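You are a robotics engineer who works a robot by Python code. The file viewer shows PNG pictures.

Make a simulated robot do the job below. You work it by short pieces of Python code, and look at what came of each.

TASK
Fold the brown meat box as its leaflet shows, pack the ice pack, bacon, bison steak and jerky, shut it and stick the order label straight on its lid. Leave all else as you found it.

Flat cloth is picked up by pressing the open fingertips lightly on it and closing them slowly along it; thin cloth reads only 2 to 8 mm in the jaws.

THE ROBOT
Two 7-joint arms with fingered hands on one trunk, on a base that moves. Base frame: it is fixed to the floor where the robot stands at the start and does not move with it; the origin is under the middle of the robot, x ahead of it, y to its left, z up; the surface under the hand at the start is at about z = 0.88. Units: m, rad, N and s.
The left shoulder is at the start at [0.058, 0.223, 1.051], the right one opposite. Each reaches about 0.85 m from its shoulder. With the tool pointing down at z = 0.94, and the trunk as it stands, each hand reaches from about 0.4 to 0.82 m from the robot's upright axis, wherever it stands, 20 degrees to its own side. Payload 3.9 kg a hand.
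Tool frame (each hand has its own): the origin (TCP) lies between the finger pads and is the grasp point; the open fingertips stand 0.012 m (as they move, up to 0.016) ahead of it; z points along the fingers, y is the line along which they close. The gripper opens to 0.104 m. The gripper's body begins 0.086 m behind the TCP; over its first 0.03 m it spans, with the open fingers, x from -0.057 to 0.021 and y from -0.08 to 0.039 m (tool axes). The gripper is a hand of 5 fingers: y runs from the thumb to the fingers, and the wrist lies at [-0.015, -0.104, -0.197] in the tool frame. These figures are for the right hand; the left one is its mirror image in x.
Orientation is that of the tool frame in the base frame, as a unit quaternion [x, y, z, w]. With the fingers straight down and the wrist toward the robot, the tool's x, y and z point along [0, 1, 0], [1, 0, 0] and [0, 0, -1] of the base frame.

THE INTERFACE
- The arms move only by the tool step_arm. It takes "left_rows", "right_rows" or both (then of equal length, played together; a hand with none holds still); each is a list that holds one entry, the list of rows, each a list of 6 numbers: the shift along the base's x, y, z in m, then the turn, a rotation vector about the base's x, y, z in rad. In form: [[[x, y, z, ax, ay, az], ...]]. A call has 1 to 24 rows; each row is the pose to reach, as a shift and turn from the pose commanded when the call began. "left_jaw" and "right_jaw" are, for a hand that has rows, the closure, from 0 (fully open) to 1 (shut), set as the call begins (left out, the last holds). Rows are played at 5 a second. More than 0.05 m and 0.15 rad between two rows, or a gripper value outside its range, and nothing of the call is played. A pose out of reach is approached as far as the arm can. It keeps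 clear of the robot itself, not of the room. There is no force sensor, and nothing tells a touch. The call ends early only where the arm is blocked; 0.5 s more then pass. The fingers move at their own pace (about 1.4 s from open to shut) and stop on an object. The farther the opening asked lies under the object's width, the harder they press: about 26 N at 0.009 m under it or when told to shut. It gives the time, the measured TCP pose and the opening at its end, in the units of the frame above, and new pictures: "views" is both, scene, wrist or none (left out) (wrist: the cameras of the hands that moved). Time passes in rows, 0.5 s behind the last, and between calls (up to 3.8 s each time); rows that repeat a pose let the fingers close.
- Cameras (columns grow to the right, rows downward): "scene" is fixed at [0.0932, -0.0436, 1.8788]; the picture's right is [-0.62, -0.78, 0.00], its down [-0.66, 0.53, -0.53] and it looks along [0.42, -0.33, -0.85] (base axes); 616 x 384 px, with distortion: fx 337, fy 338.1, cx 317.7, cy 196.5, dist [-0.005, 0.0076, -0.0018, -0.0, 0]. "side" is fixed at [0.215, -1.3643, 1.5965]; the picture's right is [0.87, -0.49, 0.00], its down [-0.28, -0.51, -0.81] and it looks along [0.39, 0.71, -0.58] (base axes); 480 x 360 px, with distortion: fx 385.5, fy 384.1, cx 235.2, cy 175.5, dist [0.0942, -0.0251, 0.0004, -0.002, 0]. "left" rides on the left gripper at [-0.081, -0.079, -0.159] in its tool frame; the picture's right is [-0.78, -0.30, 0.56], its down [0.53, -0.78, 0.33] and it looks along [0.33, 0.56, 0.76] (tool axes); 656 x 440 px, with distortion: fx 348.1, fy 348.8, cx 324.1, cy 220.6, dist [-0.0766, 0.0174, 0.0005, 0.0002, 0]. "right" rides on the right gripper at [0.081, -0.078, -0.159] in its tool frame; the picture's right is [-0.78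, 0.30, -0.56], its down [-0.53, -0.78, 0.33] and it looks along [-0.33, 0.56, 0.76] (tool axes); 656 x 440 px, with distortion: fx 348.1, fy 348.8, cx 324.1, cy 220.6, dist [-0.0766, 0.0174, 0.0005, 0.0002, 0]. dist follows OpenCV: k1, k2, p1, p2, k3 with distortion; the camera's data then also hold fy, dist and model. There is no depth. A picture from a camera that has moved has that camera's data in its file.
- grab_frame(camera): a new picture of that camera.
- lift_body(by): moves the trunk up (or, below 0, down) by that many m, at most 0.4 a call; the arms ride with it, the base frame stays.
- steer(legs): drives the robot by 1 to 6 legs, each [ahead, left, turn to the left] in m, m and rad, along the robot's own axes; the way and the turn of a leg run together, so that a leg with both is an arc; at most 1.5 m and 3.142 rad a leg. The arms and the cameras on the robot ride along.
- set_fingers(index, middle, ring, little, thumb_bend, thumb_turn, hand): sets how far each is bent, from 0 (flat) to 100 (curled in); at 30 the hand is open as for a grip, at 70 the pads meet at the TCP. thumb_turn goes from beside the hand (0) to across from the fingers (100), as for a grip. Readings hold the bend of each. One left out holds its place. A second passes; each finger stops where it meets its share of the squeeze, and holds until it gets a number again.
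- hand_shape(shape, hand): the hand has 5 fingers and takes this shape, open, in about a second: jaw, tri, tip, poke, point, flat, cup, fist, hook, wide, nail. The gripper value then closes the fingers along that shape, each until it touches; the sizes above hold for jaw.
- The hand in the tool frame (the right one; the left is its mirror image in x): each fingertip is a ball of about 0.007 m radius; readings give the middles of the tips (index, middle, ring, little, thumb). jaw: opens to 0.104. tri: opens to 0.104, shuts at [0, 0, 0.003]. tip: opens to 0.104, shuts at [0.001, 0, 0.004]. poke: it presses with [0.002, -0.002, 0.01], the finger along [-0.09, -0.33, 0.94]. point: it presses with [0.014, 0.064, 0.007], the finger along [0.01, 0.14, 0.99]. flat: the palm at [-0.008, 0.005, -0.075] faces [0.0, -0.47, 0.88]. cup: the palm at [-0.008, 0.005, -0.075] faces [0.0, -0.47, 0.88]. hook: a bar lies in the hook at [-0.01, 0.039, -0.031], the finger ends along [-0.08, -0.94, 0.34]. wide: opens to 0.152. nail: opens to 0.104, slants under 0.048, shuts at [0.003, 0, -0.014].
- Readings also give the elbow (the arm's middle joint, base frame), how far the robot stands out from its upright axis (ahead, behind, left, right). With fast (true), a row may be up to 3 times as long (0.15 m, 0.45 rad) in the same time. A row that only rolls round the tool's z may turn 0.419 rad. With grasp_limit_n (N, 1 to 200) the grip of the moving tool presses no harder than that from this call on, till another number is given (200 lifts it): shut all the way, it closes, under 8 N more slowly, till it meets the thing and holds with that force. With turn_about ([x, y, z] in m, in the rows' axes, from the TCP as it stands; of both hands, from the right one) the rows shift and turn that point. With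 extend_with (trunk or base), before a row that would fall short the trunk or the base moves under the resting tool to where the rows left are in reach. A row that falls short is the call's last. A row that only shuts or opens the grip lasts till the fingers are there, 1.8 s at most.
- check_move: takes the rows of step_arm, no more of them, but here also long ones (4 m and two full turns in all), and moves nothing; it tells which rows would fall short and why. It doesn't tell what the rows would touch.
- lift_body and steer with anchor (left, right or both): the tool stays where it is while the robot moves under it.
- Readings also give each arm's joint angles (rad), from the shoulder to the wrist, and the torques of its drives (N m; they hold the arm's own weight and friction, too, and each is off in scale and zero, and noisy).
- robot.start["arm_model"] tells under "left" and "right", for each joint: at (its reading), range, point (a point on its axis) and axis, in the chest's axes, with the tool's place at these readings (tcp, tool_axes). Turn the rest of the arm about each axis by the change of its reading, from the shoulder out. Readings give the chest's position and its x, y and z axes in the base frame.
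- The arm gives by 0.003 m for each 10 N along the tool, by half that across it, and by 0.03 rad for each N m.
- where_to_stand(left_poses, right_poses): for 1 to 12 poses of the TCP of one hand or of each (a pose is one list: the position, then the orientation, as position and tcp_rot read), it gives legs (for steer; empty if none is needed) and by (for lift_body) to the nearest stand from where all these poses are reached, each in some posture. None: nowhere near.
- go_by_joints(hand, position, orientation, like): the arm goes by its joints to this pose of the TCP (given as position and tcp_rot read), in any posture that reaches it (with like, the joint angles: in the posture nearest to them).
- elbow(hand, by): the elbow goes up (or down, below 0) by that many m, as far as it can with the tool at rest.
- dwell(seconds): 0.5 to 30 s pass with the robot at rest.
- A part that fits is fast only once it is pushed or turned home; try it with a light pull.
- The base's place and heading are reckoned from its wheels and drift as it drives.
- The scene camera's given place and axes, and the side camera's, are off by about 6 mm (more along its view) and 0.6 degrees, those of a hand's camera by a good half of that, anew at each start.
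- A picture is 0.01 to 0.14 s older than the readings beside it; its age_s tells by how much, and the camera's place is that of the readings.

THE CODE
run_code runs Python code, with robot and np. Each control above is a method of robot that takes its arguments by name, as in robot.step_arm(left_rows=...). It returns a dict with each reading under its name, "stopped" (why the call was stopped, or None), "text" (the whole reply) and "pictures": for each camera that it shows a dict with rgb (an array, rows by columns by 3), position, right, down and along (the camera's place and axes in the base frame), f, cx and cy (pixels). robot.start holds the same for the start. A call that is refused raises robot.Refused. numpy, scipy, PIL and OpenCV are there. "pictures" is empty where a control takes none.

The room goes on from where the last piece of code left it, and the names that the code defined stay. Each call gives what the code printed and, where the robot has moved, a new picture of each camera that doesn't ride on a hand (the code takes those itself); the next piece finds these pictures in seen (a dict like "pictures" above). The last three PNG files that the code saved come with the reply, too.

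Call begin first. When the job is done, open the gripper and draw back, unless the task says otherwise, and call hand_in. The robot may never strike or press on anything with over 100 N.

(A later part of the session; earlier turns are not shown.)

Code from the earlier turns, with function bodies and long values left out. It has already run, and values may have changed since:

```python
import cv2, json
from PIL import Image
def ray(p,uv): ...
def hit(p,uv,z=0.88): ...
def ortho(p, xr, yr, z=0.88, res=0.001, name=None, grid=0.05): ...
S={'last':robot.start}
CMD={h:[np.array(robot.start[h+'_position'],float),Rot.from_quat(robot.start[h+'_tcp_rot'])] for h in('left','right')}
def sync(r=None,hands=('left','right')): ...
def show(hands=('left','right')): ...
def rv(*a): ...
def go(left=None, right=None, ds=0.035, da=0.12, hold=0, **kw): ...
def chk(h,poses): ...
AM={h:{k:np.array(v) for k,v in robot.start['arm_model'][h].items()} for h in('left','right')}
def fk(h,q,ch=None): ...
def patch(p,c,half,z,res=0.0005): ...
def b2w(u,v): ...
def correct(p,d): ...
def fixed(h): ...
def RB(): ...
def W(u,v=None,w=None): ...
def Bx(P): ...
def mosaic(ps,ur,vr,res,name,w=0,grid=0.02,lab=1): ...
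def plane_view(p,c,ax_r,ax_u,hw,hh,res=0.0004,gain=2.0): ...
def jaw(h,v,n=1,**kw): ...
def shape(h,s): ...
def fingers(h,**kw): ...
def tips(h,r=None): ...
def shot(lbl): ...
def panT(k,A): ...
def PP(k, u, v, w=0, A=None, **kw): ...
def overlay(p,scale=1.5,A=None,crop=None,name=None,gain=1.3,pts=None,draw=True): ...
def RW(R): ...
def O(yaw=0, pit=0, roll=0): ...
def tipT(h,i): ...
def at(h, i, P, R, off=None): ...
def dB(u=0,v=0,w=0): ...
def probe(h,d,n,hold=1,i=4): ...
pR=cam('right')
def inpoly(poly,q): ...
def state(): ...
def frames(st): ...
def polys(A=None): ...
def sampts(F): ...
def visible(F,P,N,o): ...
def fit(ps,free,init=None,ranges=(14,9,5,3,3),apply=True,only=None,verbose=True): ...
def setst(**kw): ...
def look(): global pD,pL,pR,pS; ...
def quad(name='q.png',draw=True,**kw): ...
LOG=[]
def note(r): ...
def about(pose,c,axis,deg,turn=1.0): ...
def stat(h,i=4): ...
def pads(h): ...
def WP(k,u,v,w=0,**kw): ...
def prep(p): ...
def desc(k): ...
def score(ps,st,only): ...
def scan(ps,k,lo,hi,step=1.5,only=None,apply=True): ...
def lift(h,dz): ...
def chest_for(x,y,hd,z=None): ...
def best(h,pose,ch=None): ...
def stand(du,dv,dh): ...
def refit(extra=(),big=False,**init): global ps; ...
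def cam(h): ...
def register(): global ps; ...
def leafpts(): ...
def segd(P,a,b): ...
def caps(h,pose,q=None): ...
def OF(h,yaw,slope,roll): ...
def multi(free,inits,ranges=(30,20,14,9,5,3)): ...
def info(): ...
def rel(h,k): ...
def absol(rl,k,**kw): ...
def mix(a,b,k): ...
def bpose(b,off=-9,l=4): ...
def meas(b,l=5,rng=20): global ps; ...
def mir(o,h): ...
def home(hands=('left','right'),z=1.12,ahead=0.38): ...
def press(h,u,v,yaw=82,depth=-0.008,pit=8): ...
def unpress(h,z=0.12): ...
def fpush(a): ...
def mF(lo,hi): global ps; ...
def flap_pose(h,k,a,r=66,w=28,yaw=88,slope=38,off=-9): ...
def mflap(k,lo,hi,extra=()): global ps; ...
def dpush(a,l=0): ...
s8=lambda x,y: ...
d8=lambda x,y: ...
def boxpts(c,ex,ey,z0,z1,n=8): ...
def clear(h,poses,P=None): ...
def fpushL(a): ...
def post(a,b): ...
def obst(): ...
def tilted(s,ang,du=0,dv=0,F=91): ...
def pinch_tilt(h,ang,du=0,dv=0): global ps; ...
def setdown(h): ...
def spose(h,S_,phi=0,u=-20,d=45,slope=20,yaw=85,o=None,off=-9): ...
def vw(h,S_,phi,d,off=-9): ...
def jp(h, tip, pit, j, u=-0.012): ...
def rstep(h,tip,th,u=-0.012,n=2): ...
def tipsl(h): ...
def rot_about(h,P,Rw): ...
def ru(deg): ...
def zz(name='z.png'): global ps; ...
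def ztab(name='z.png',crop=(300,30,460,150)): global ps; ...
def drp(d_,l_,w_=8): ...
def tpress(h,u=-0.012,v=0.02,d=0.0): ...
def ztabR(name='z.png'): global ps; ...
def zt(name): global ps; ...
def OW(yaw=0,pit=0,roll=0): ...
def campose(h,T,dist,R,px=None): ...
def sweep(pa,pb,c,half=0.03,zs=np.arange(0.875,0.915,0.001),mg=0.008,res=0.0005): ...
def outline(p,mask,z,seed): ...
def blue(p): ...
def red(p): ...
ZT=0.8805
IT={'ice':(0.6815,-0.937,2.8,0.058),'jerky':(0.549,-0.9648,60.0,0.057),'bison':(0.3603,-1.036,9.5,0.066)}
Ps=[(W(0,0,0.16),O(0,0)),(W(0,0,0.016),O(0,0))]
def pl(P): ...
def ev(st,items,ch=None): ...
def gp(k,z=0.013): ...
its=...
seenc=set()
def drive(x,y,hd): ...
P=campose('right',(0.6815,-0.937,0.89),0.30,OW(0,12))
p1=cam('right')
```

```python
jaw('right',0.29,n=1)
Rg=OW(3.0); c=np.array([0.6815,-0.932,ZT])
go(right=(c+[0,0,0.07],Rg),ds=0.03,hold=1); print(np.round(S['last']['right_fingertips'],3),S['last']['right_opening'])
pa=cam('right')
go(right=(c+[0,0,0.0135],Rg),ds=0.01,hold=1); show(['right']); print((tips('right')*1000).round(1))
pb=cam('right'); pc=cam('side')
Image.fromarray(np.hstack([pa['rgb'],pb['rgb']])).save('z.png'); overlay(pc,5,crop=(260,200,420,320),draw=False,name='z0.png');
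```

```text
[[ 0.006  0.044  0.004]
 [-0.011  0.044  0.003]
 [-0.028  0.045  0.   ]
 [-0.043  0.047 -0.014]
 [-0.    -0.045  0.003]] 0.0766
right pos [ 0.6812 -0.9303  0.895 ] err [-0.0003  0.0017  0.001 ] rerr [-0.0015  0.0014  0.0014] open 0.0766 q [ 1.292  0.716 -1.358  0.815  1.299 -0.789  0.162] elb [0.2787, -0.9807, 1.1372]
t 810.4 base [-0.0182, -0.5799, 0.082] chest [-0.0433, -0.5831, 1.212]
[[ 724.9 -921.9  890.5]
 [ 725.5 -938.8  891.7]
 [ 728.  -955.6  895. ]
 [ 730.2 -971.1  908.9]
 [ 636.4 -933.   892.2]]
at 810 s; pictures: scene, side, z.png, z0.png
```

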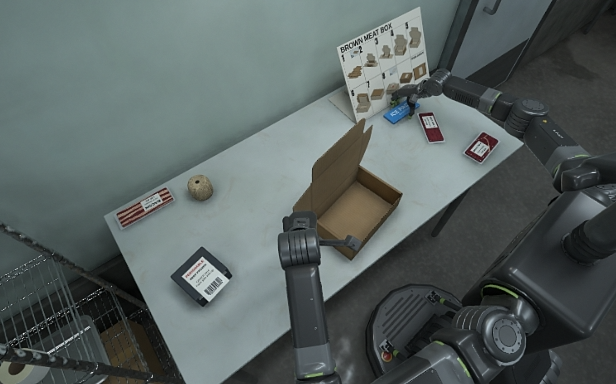

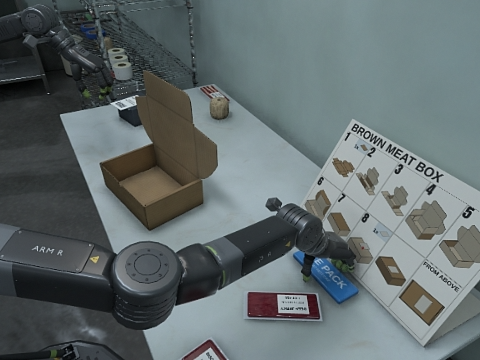

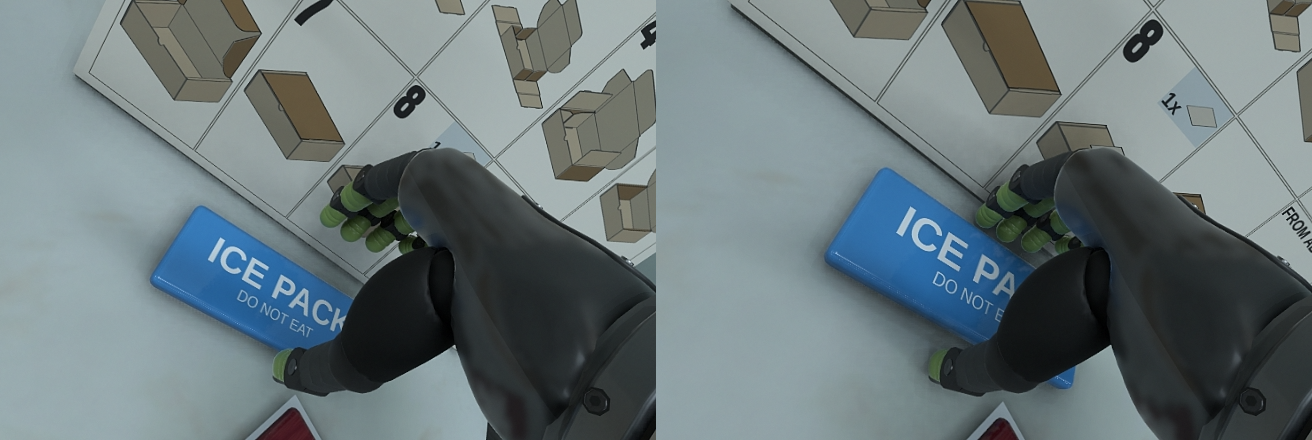

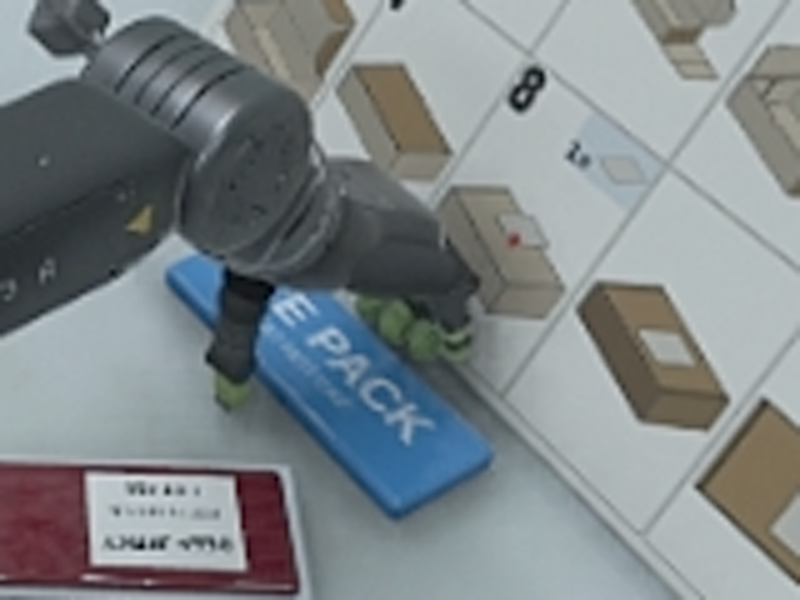

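```python
go(right=(CMD['right'][0]+[0,0,-0.0032],None),hold=1); show(['right']); print((tips('right')*1000).round(1))
jaw('right',1.0,n=4); print(S['last']['right_opening'],(tips('right')*1000).round(1))
pa=cam('right')
go(right=(CMD['right'][0]+[-0.002,0,0.032],None),ds=0.008,hold=1); print(S['last']['right_opening'])
pb=cam('right'); pc=cam('side')
Image.fromarray(np.hstack([pa['rgb'],pb['rgb']])).save('z.png'); overlay(pc,5,crop=(260,200,420,320),draw=False,name='z0.png');
```

```text
right pos [ 0.6798 -0.9319  0.8919] err [-0.0017  0.0001  0.0011] rerr [-0.0028 -0.0029 -0.    ] open 0.0759 q [ 1.286  0.716 -1.356  0.815  1.295 -0.784  0.164] elb [0.2815, -0.9798, 1.1375]
t 810.9 base [-0.0182, -0.5799, 0.082] chest [-0.0436, -0.583, 1.212]
[[ 723.5 -923.6  887.6]
 [ 724.1 -940.5  888.8]
 [ 726.6 -957.3  892.1]
 [ 728.7 -972.8  906.1]
 [ 635.  -934.6  888.9]]
0.0597 [[ 714.1 -923.6  888.4]
 [ 714.9 -941.   887.8]
 [ 714.3 -958.2  892. ]
 [ 700.2 -971.2  903.4]
 [ 640.  -933.5  888.5]]
0.0478
at 814 s; pictures: scene, side, z.png, z0.png
```

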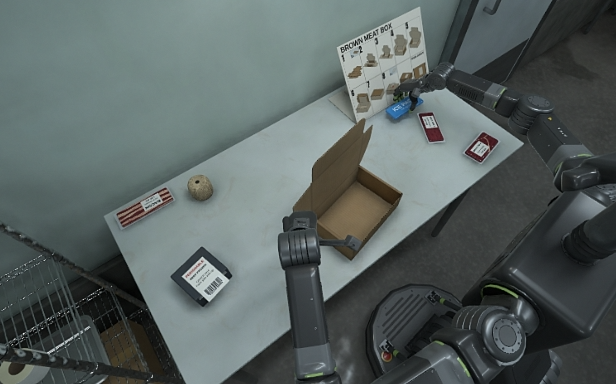

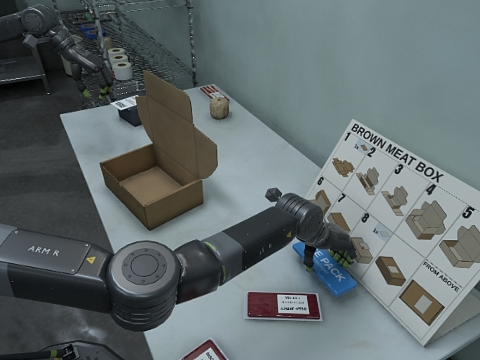

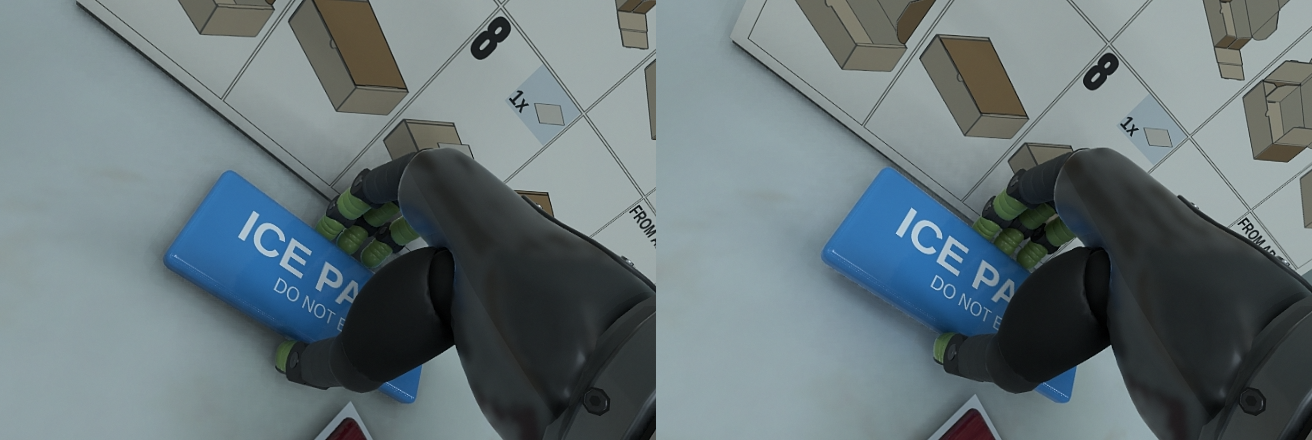

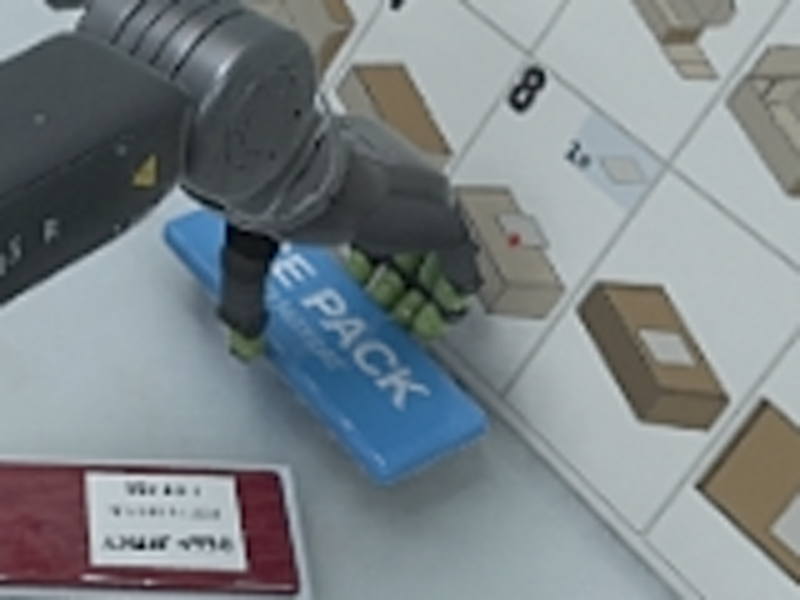

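```python
print(np.round(S['last']['right_fingertips'],3))
path=[(CMD['right'][0]+[-0.04,0,0.10],None),(W(-0.01,-0.33,0.14),O(-2,0)),(W(-0.005,0.003,0.135),O(0,0))]
print(chk('right',[(path[0][0],CMD['right'][1])]+path[1:])[:200])
go(right=path,ds=0.025,hold=1); print(S['last']['right_opening'],np.round(S['last']['right_fingertips'],3))
register(); quad()
```

```text
[[ 0.005  0.034  0.004]
 [-0.011  0.032  0.004]
 [-0.027  0.032  0.   ]
 [-0.042  0.028 -0.012]
 [ 0.    -0.036  0.003]]
every row is in reach
right fingertips at the last pose, as now bent (base frame): [[0.456, -0.445, 1.012], [0.459, -0.461, 1.012], [0.462, -0.477, 1.016], [0.461, -0.493, 1.028], [0.389, -0.463, 1.01
0.0469 [[ 0.005  0.032  0.004]
 [-0.011  0.032  0.004]
 [-0.027  0.031  0.   ]
 [-0.042  0.028 -0.012]
 [-0.    -0.036  0.002]]
fit n 384 med 0.67 x=431.0(0.1) y=-459.9(0.1) th=11.7(0.1)
fit n 475 med 0.16 x=431.4(0.4) y=-460.7(0.5) th=11.4(0.2)
at 822 s; pictures: scene, side, q.png
```

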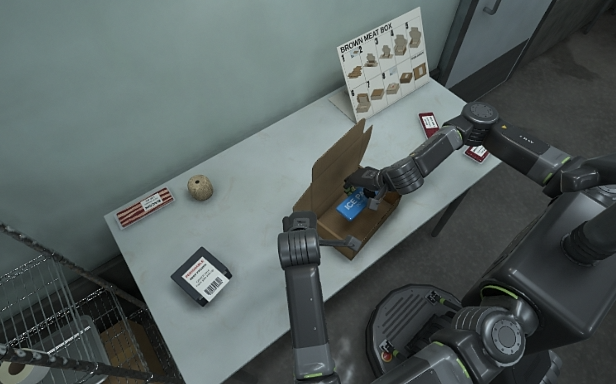

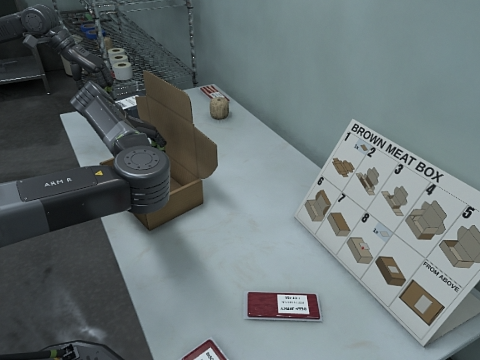

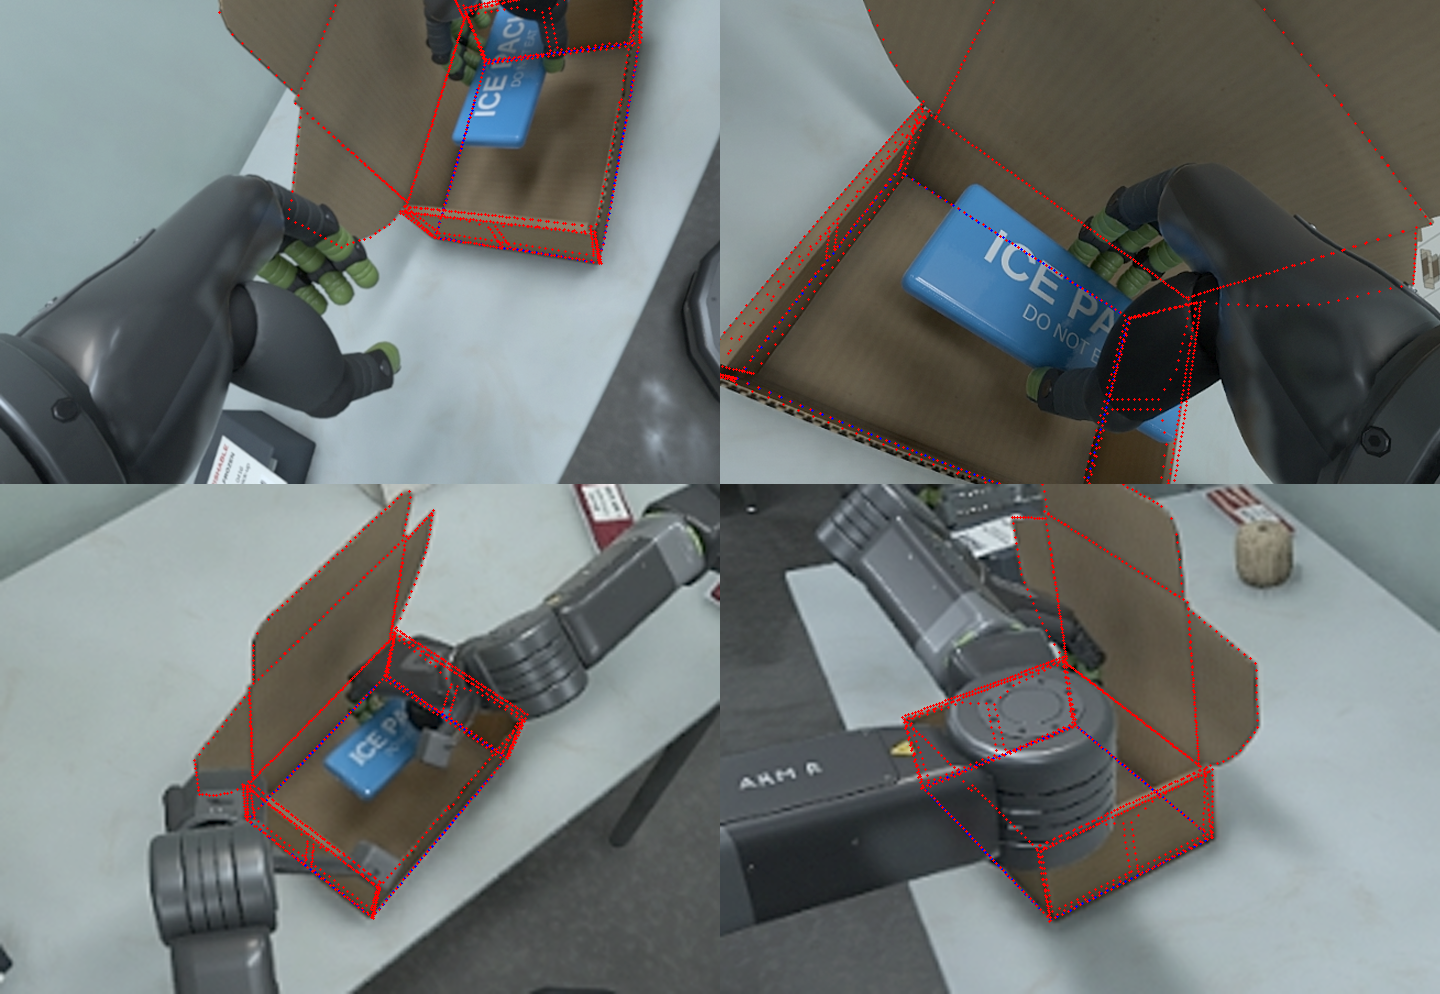

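```python
go(right=[(W(0.008,0.004,0.10),O(0,0)),(W(0.008,0.004,0.028),O(0,0))],ds=0.018)
go(right=(W(0.008,0.004,0.0112),O(0,0)),ds=0.005,hold=1); stat('right',1)
jaw('right',0.3,n=3); tipsl('right')
go(right=(W(0.0,0.004,0.03),O(0,0)) if False else (CMD['right'][0]+[0,0,0.03],None),ds=0.01)
go(right=(W(-0.01,-0.02,0.15),O(0,0)),ds=0.025,hold=1)
refit(['F','B','lid']); quad(draw=False)
a=outline(pR,blue(pR),0.8905,W(0.005,0,0)[:2]); print(Bx(np.r_[a[:2],0.89])*1000)
```

```text
r err [0.1 1.6 2. ] tip [40.2 -5.1  9.2] tq [13.06, -1.85, 5.89, 2.28, -0.44, 0.03, 0.11]
idx [51.3 11.4  9. ] mid [57.  -5.2  8.8] ring [ 52.5 -21.7  13.6] thumb [-36.9   6.2   9.8] op 0.0743
fit n 969 med 0.30 x=431.6(0.1) y=-460.2(0.1) th=11.9(0.1) F=89.1(0.1) B=90.4(0.3) lid=-0.3(0.4)
centre 436.3 -459.0  size 160.3 x 59.8  long axis -80.8
[4.906  0.2235 8.4   ]
at 830 s; pictures: scene, side, q.png
```

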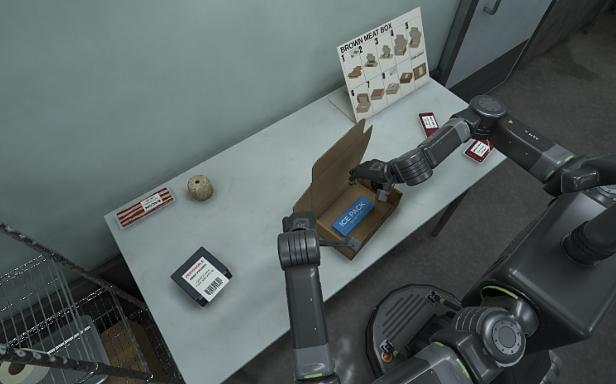

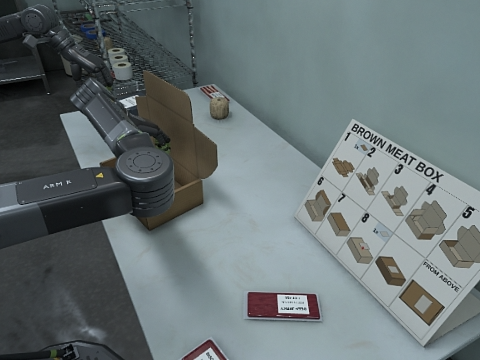

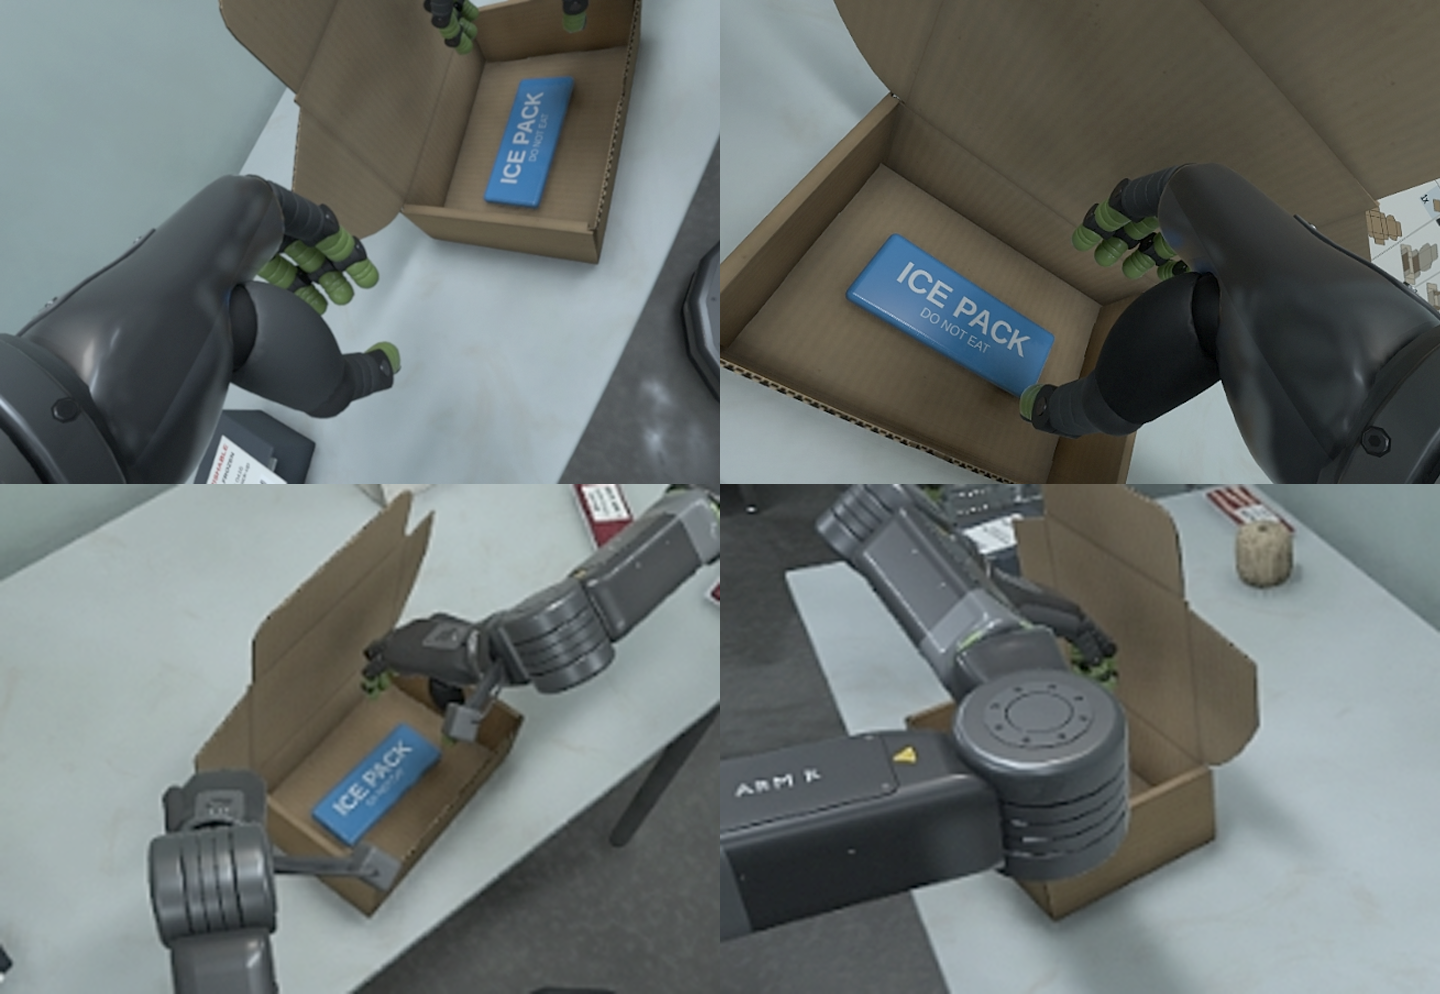

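```python
go(right=(np.array([0.36,-0.80,1.13]),OW(20,0)),ds=0.04,da=0.14)
q=np.array(S['last']['left_joint angles']); print('shoulder pts',fk('left',q)[2][:3].round(3), robot.start['chest position'],robot.start['chest axes'][2],robot.start['trunk travel left (down, up)'])
for pos,yaw,pit in[((0.30,-0.12,1.10),-90,20),((0.30,-0.12,1.10),-75,15),((0.36,-0.2,1.12),-100,10)]:
    P=(np.array(pos),OW(yaw,pit)); clear('left',[P])
P=(np.array([0.30,-0.12,1.10]),OW(-90,20)); print(chk('left',[P])[:200])
go(left=P,ds=0.04,da=0.14,hold=1); p1=cam('left')
go(left=(np.array([0.25,-0.05,1.16]),OW(-95,25)),ds=0.04,da=0.14,hold=1); p2=cam('left'); pS=cam('scene')
Image.fromarray(np.hstack([p1['rgb'],p2['rgb']])).save('z.png'); overlay(pS,4,crop=(340,150,616,384),draw=False,name='z0.png');
```

```text
shoulder pts [[-0.019 -0.425  1.209]
 [-0.024 -0.355  1.209]
 [-0.015 -0.258  1.214]] [0.0207, -0.0009, 1.0565] [0.1683, -0.0016, 0.9857] [-0.175, 0.216]
ikerr 0.0000 marg 0.22 clear wrist 0.244 low 0.264
ikerr 0.0000 marg 0.40 clear palmL 0.251 low 0.264
ikerr 0.0001 marg 0.26 clear wrist 0.267 low 0.264
every row is in reach
left fingertips at the last pose, as now bent (base frame): [[0.292, -0.14, 1.104], [0.309, -0.139, 1.105], [0.325, -0.139, 1.108], [0.34, -0.137, 1.12], [0.298, -0.099, 1.09]]
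!! left hand out of reach, approached as far as the arm can row 2 (row 2: joint 6 at its end (1 is at the shoulder); short by 0.007 m and 0.0 rad)
at 836 s; pictures: scene, side, z.png, z0.png
```

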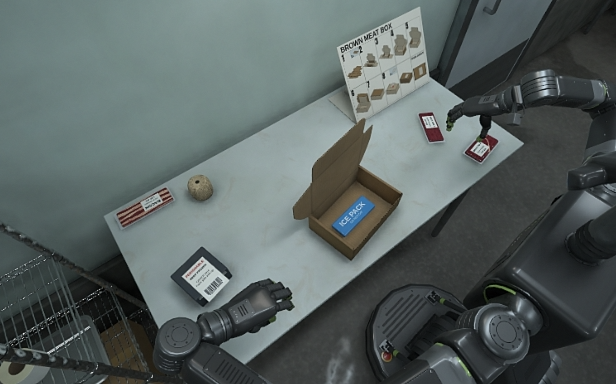

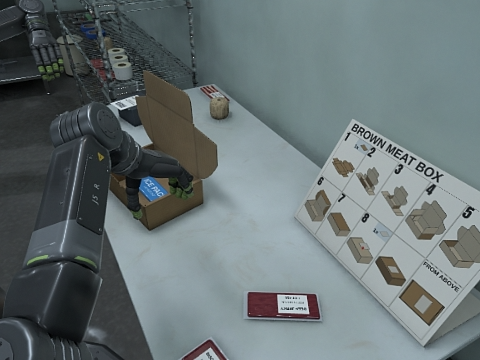

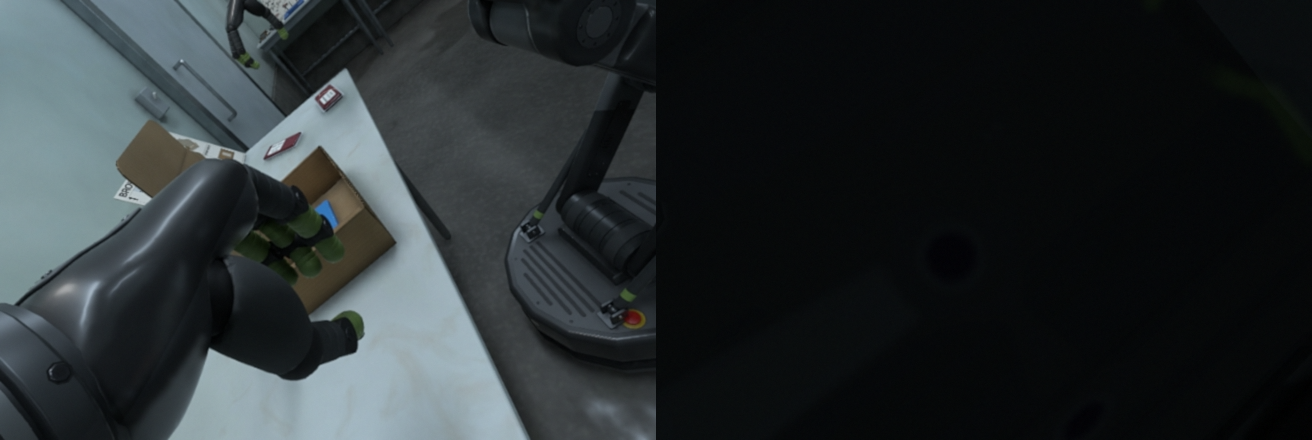

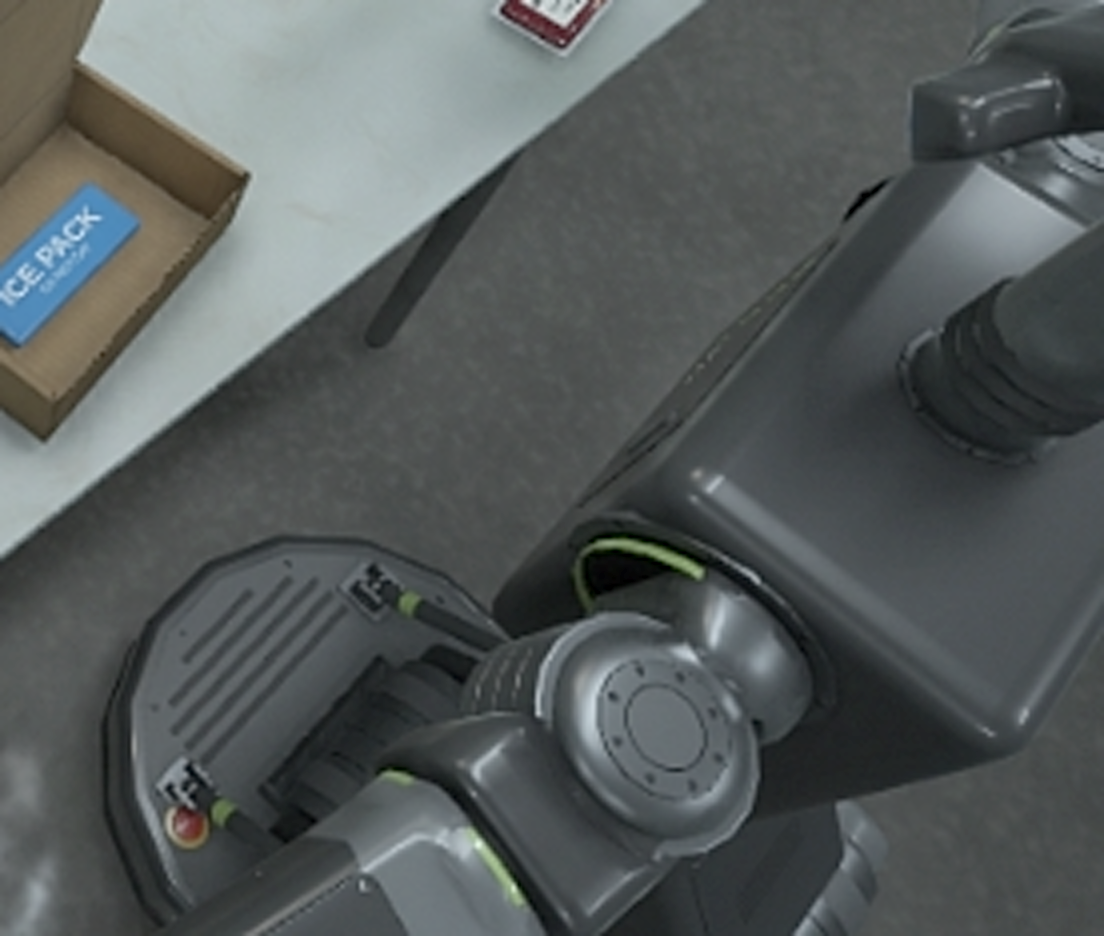

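```python
go(left=[(np.array([0.31,-0.12,1.11]),OW(-85,15)),(np.array([0.36,-0.14,1.14]),OW(-30,0))],ds=0.04,da=0.14); show()
x,y,hd=S['last']['robot x, y, heading']; Rb=rv(0,0,hd)
def onside(p,uv,yl):
    o_=Rb.inv().apply(np.array(p['position'])-[x,y,0]); d=Rb.inv().apply(ray(p,uv)[0]); return (o_+d*(yl-o_[1])/d[1]).round(3)
for yl in(0.10,0.13,0.16):
    print(yl,'scene bottom-front',onside(pS,(463.75,302.5),yl),'top-front',onside(pS,(516,270),yl),'top-back',onside(pS,(594,333),yl))
for uv in[(470,10),(478,35),(500,45),(590,22),(560,65)]: print(uv,onside(p1,uv,0.0),onside(p1,uv,0.1))
print('base front',Rb.inv().apply(hit(p1,(505,265),0.2)-[x,y,0]).round(3),'leg',hit(p1,(447,238),0.0).round(3),hit(pS,(434,236),0.0).round(3))
```

```text
left pos [ 0.3604 -0.1404  1.1408] err [ 0.0004 -0.0004  0.0008] rerr [0.0017 0.001  0.0018] open 0.0297 q [ 1.778  1.478 -1.395  1.772  1.845 -1.309 -0.281] elb [-0.0031, -0.0333, 1.2311]
right pos [ 0.3591 -0.8001  1.1296] err [-0.0009 -0.0001 -0.0004] rerr [ 0.0023  0.0033 -0.0037] open 0.0721 q [ 1.571  1.311 -1.101  2.346  1.442 -1.436  0.778] elb [0.1381, -1.1033, 1.2277]
t 838.7 base [-0.0182, -0.5799, 0.082] chest [-0.0448, -0.5827, 1.2178]
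0.1 scene bottom-front [0.053 0.1   0.989] top-front [0.048 0.1   1.251] top-back [-0.106  0.1    1.248]
0.13 scene bottom-front [0.06  0.13  1.051] top-front [0.055 0.13  1.295] top-back [-0.089  0.13   1.292]
0.16 scene bottom-front [0.066 0.16  1.113] top-front [0.062 0.16  1.339] top-back [-0.072  0.16   1.336]
(470, 10) [0.062 0.    0.998] [0.101 0.1   1.038]
(478, 35) [0.067 0.    0.957] [0.105 0.1   1.004]
(500, 45) [0.042 0.    0.917] [0.085 0.1   0.971]
(590, 22) [-0.105  0.     0.846] [-0.037  0.1    0.912]
(560, 65) [-0.037  0.     0.812] [0.019 0.1   0.884]
base front [ 0.218 -0.147  0.2  ] leg [ 0.354 -1.122  0.   ] [ 0.338 -1.133  0.   ]
at 839 s; pictures: scene, side
```

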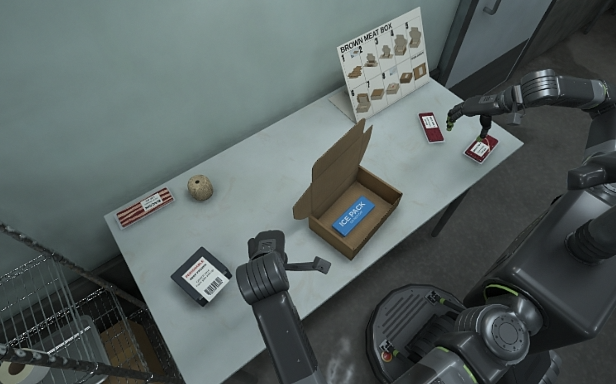

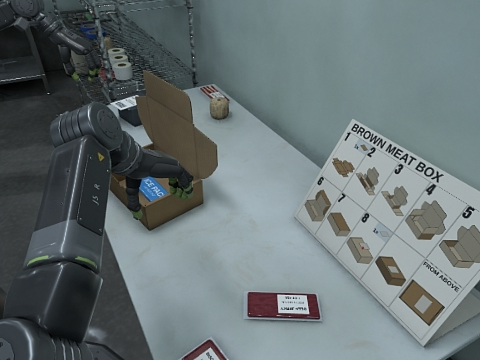

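```python
def relpose(a,l,z,yaw,pit=0):
    x,y,hd=S['last']['robot x, y, heading']; return (rv(0,0,hd).apply([a,l,0])+[x,y,z],OW(np.degrees(hd)+yaw,pit))
P=relpose(0.25,-0.46,1.15,-20); print(chk('right',[P])[:120]); clear('right',[P])
PL=relpose(0.42,0.33,1.14,-15); print(chk('left',[PL])[:120])
go(right=P,left=PL,ds=0.04,da=0.14); show()
its=[('left',(np.array([0.905,0.07,ZT+z]),OW(0))) for z in(0.012,0.12)]
for st in[(0.12,-0.22,-0.35),(0.15,-0.22,-0.35),(0.15,-0.2,-0.2),(0.12,-0.2,-0.5)]: print(st,ev(st,its))
drive(-0.02,-0.28,0.082)
drive(-0.02,-0.28,-0.35); show()
```

```text
every row is in reach
right fingertips at the last pose, as now bent (base frame): [[0.311, -1.022, 1.146], [0.307, -1.0
ikerr 0.0000 marg 0.18 clear palmI 0.535 low 0.273
every row is in reach
left fingertips at the last pose, as now bent (base frame): [[0.394, -0.227, 1.137], [0.396, -0.21
left pos [ 0.3727 -0.2167  1.1416] err [-0.0007 -0.0001  0.0016] rerr [-0. -0.  0.] open 0.0297 q [ 1.782  1.379 -1.377  2.037  1.518 -1.307  0.429] elb [0.032, -0.036, 1.2387]
right pos [ 0.2678 -1.0178  1.1493] err [-0.0008  0.0001 -0.0007] rerr [-0.0008  0.0044  0.0033] open 0.0721 q [ 1.569  2.028 -1.019  2.337  1.552 -1.45   0.677] elb [-0.0884, -1.1098, 1.2307]
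t 841.2 base [-0.0182, -0.5799, 0.082] chest [-0.0476, -0.5832, 1.219]
(0.12, -0.22, -0.35) [0.52 0.68]
(0.15, -0.22, -0.35) [0.84 0.95]
(0.15, -0.2, -0.2) [0.55 0.71]
(0.12, -0.2, -0.5) [0.84 0.96]
base [-0.0204, -0.2772, 0.085] None [0.483, 0.348, 0.61, 0.594]
base [-0.0204, -0.2803, -0.343] None [0.483, 0.348, 0.609, 0.595]
left pos [ 0.4886 -0.1128  1.1402] err [0. 0. 0.] rerr [0. 0. 0.] open 0.0297 q [ 1.782  1.377 -1.379  2.037  1.518 -1.309  0.429] elb [0.2487, 0.1949, 1.2377]
right pos [ 0.064  -0.7985  1.1502] err [0. 0. 0.] rerr [0. 0. 0.] open 0.0721 q [ 1.569  2.028 -1.019  2.337  1.552 -1.449  0.677] elb [-0.3041, -0.7377, 1.2315]
t 845.9 base [-0.0204, -0.2803, -0.343] chest [-0.0448, -0.2737, 1.219]
at 846 s; pictures: scene, side
```

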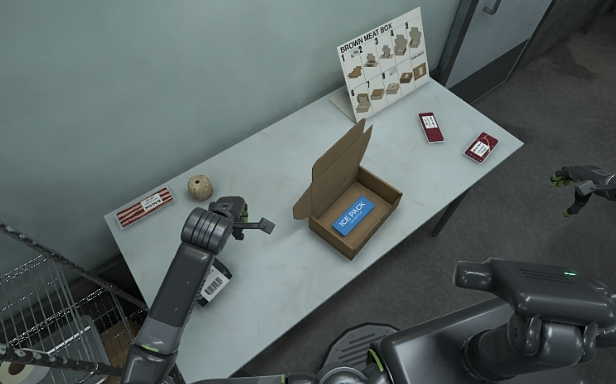

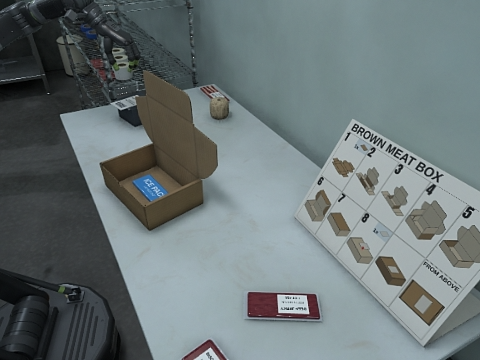

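```python
drive(0.125,-0.22,-0.42); show()
V=[campose('left',(0.905,0.07,0.89),0.34,OW(0,10)),campose('left',(0.905,0.07,0.89),0.32,OW(35,10))]
print([v[0].round(3) for v in V]); clear('left',V); print(chk('left',V)[:200])
```

```text
base [0.1335, -0.2197, -0.422] None [0.482, 0.348, 0.608, 0.596]
left pos [ 0.6465 -0.0905  1.1415] err [0. 0. 0.] rerr [0. 0. 0.] open 0.0297 q [ 1.782  1.379 -1.379  2.037  1.518 -1.307  0.429] elb [0.4332, 0.2326, 1.2368]
right pos [ 0.1689 -0.7424  1.1507] err [0. 0. 0.] rerr [0. 0. 0.] open 0.0721 q [ 1.569  2.028 -1.019  2.337  1.552 -1.449  0.677] elb [-0.1919, -0.6514, 1.23]
t 848.2 base [0.1335, -0.2197, -0.422] chest [0.1029, -0.2112, 1.219]
[array([0.814, 0.167, 1.024]), array([0.785, 0.103, 1.008])]
ikerr 0.0000 marg 0.94 clear fore 0.106 low 0.199
ikerr 0.0000 marg 0.64 clear upper 0.125 low 0.183
every row is in reach
left fingertips at the last pose, as now bent (base frame): [[0.808, 0.11, 1.007], [0.797, 0.124, 1.008], [0.789, 0.137, 1.011], [0.78, 0.149, 1.023], [0.769, 0.09, 1.001]]
at 848 s; pictures: scene, side
```

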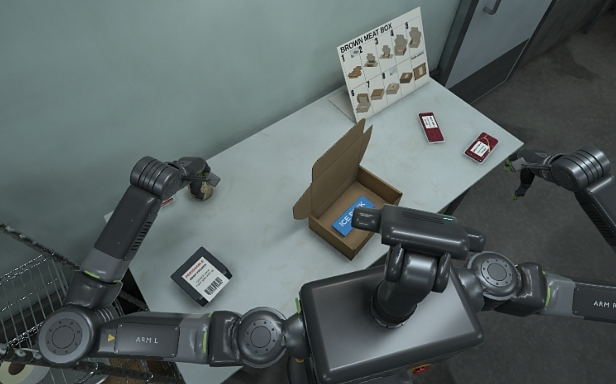

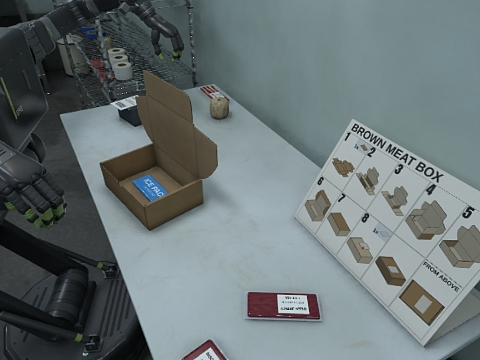

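```python
V=[campose('left',(0.905,0.07,0.89),0.36,OW(5,10),px=(440,170)),campose('left',(0.905,0.07,0.89),0.33,OW(35,10),px=(470,170))]
print([v[0].round(3) for v in V]); clear('left',V)
jaw('left',0.0)
IM=[]
for P in V:
    r=go(left=P,ds=0.03,da=0.12,hold=1); IM.append(cam('left')); print(r['left_elbow'])
Image.fromarray(np.hstack([cv2.resize(p['rgb'],None,fx=1.3,fy=1.3) for p in IM])).save('z.png')
Image.fromarray(np.hstack([ortho(p,(0.80,1.02),(-0.08,0.22),0.88,0.0005,grid=0.02) for p in IM])).save('z0.png')
```

```text
[array([0.761, 0.141, 1.013]), array([0.759, 0.094, 1.   ])]
ikerr 0.0000 marg 0.73 clear fore 0.123 low 0.188
ikerr 0.0000 marg 0.60 clear upper 0.123 low 0.175
[0.3608, 0.28, 1.2197]
[0.4273, 0.2414, 1.2046]
at 854 s; pictures: scene, side, z.png, z0.png
```

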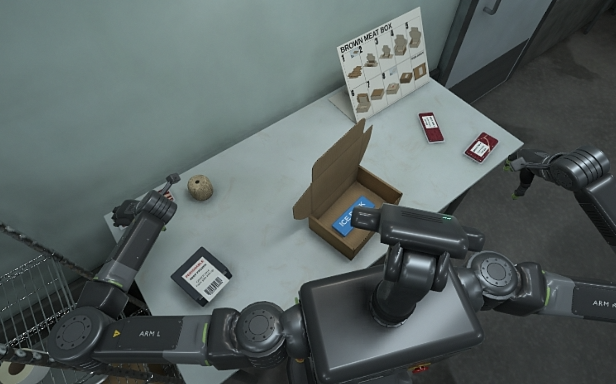

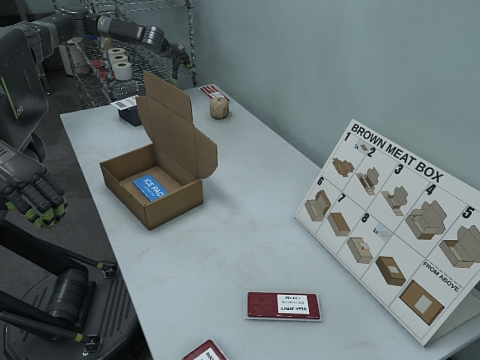

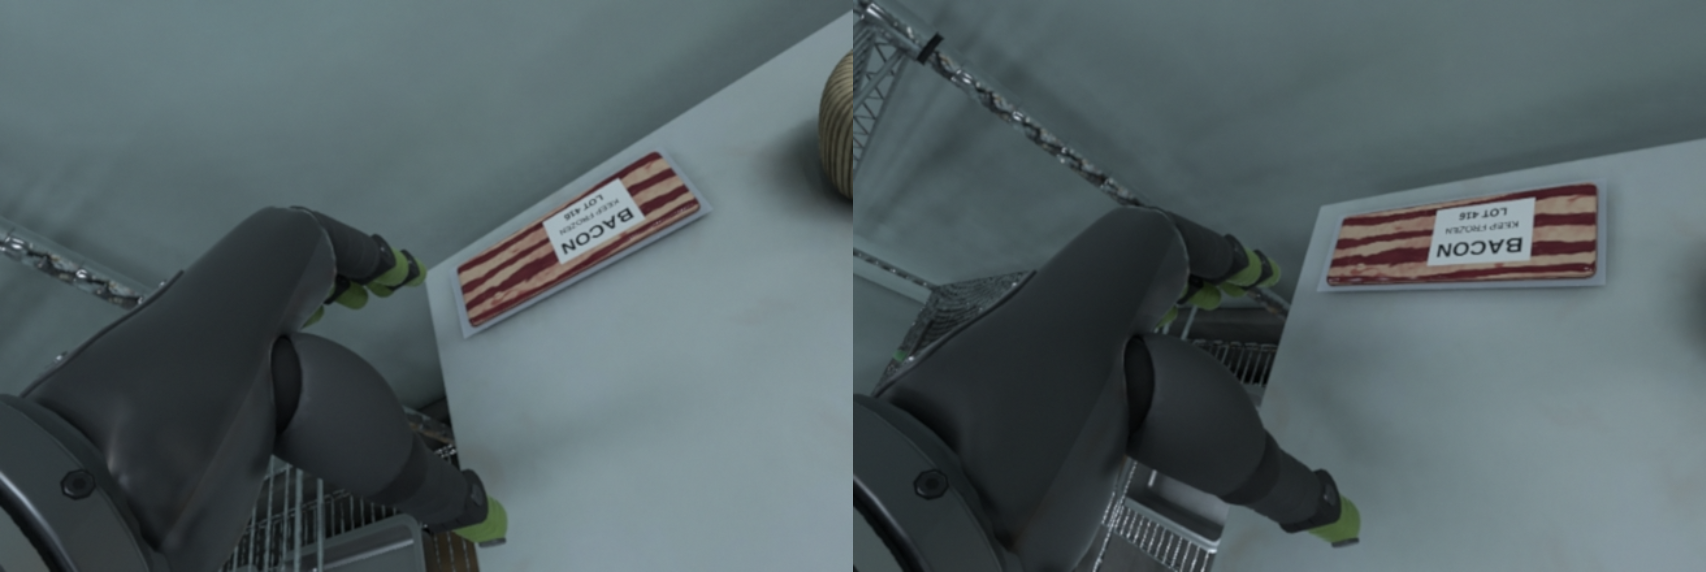

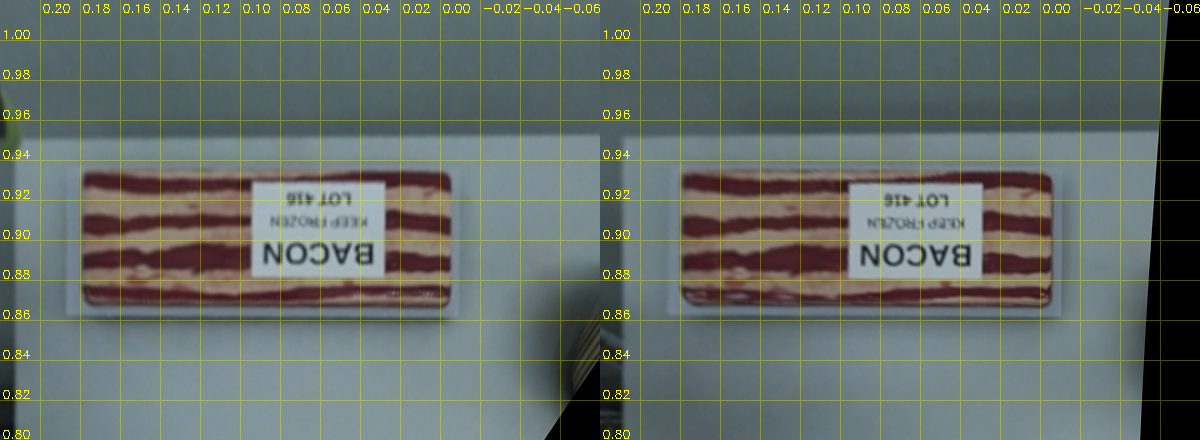

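```python
pS=cam('scene')
print('door foot',[hit(pS,uv,0.0).round(3) for uv in[(470,104),(520,64),(580,18)]])
print('skirting',[hit(IM[1],((a-853)/1.3,b/1.3),0.0).round(3) for a,b in[(1215,338),(1280,345)]])
P=(np.array([0.855,0.13,0.975]),OW(0,0)); clear('left',[P])
jaw('left',0.25); go(left=P,ds=0.025,hold=1); p3=cam('left')
z=sweep(IM[0],p3,(0.895,0.062),0.022); z=sweep(IM[1],p3,(0.895,0.062),0.022)
def bac(p): f=p['rgb'].astype(float); return (f[...,0]>f[...,2]*1.08)
for p in IM: outline(p,bac(p),0.8875,(0.895,0.09))
Image.fromarray(np.hstack([p3['rgb'],ortho(p3,(0.80,1.02),(-0.08,0.22),0.89,0.0005,grid=0.02)[:440]])).save('z.png'); overlay(pS,2,draw=False,name='z0.png');
```

```text
door foot [array([ 0.937, -2.211,  0.   ]), array([ 0.985, -2.935,  0.   ]), array([ 1.038, -3.966,  0.   ])]
skirting [array([1.131, 1.347, 0.   ]), array([1.123, 1.001, 0.   ])]
ikerr 0.0000 marg 1.04 clear upper 0.130 low 0.148
z 0.889 ncc 0.96 shift 0.0 -0.5
z 0.883 ncc 0.97 shift 2.0 -0.5
centre 894.5 85.8  size 178.5 x 65.8  long axis 89.7
centre 895.8 83.1  size 179.5 x 65.4  long axis 89.7
at 858 s; pictures: scene, side, z.png, z0.png
```

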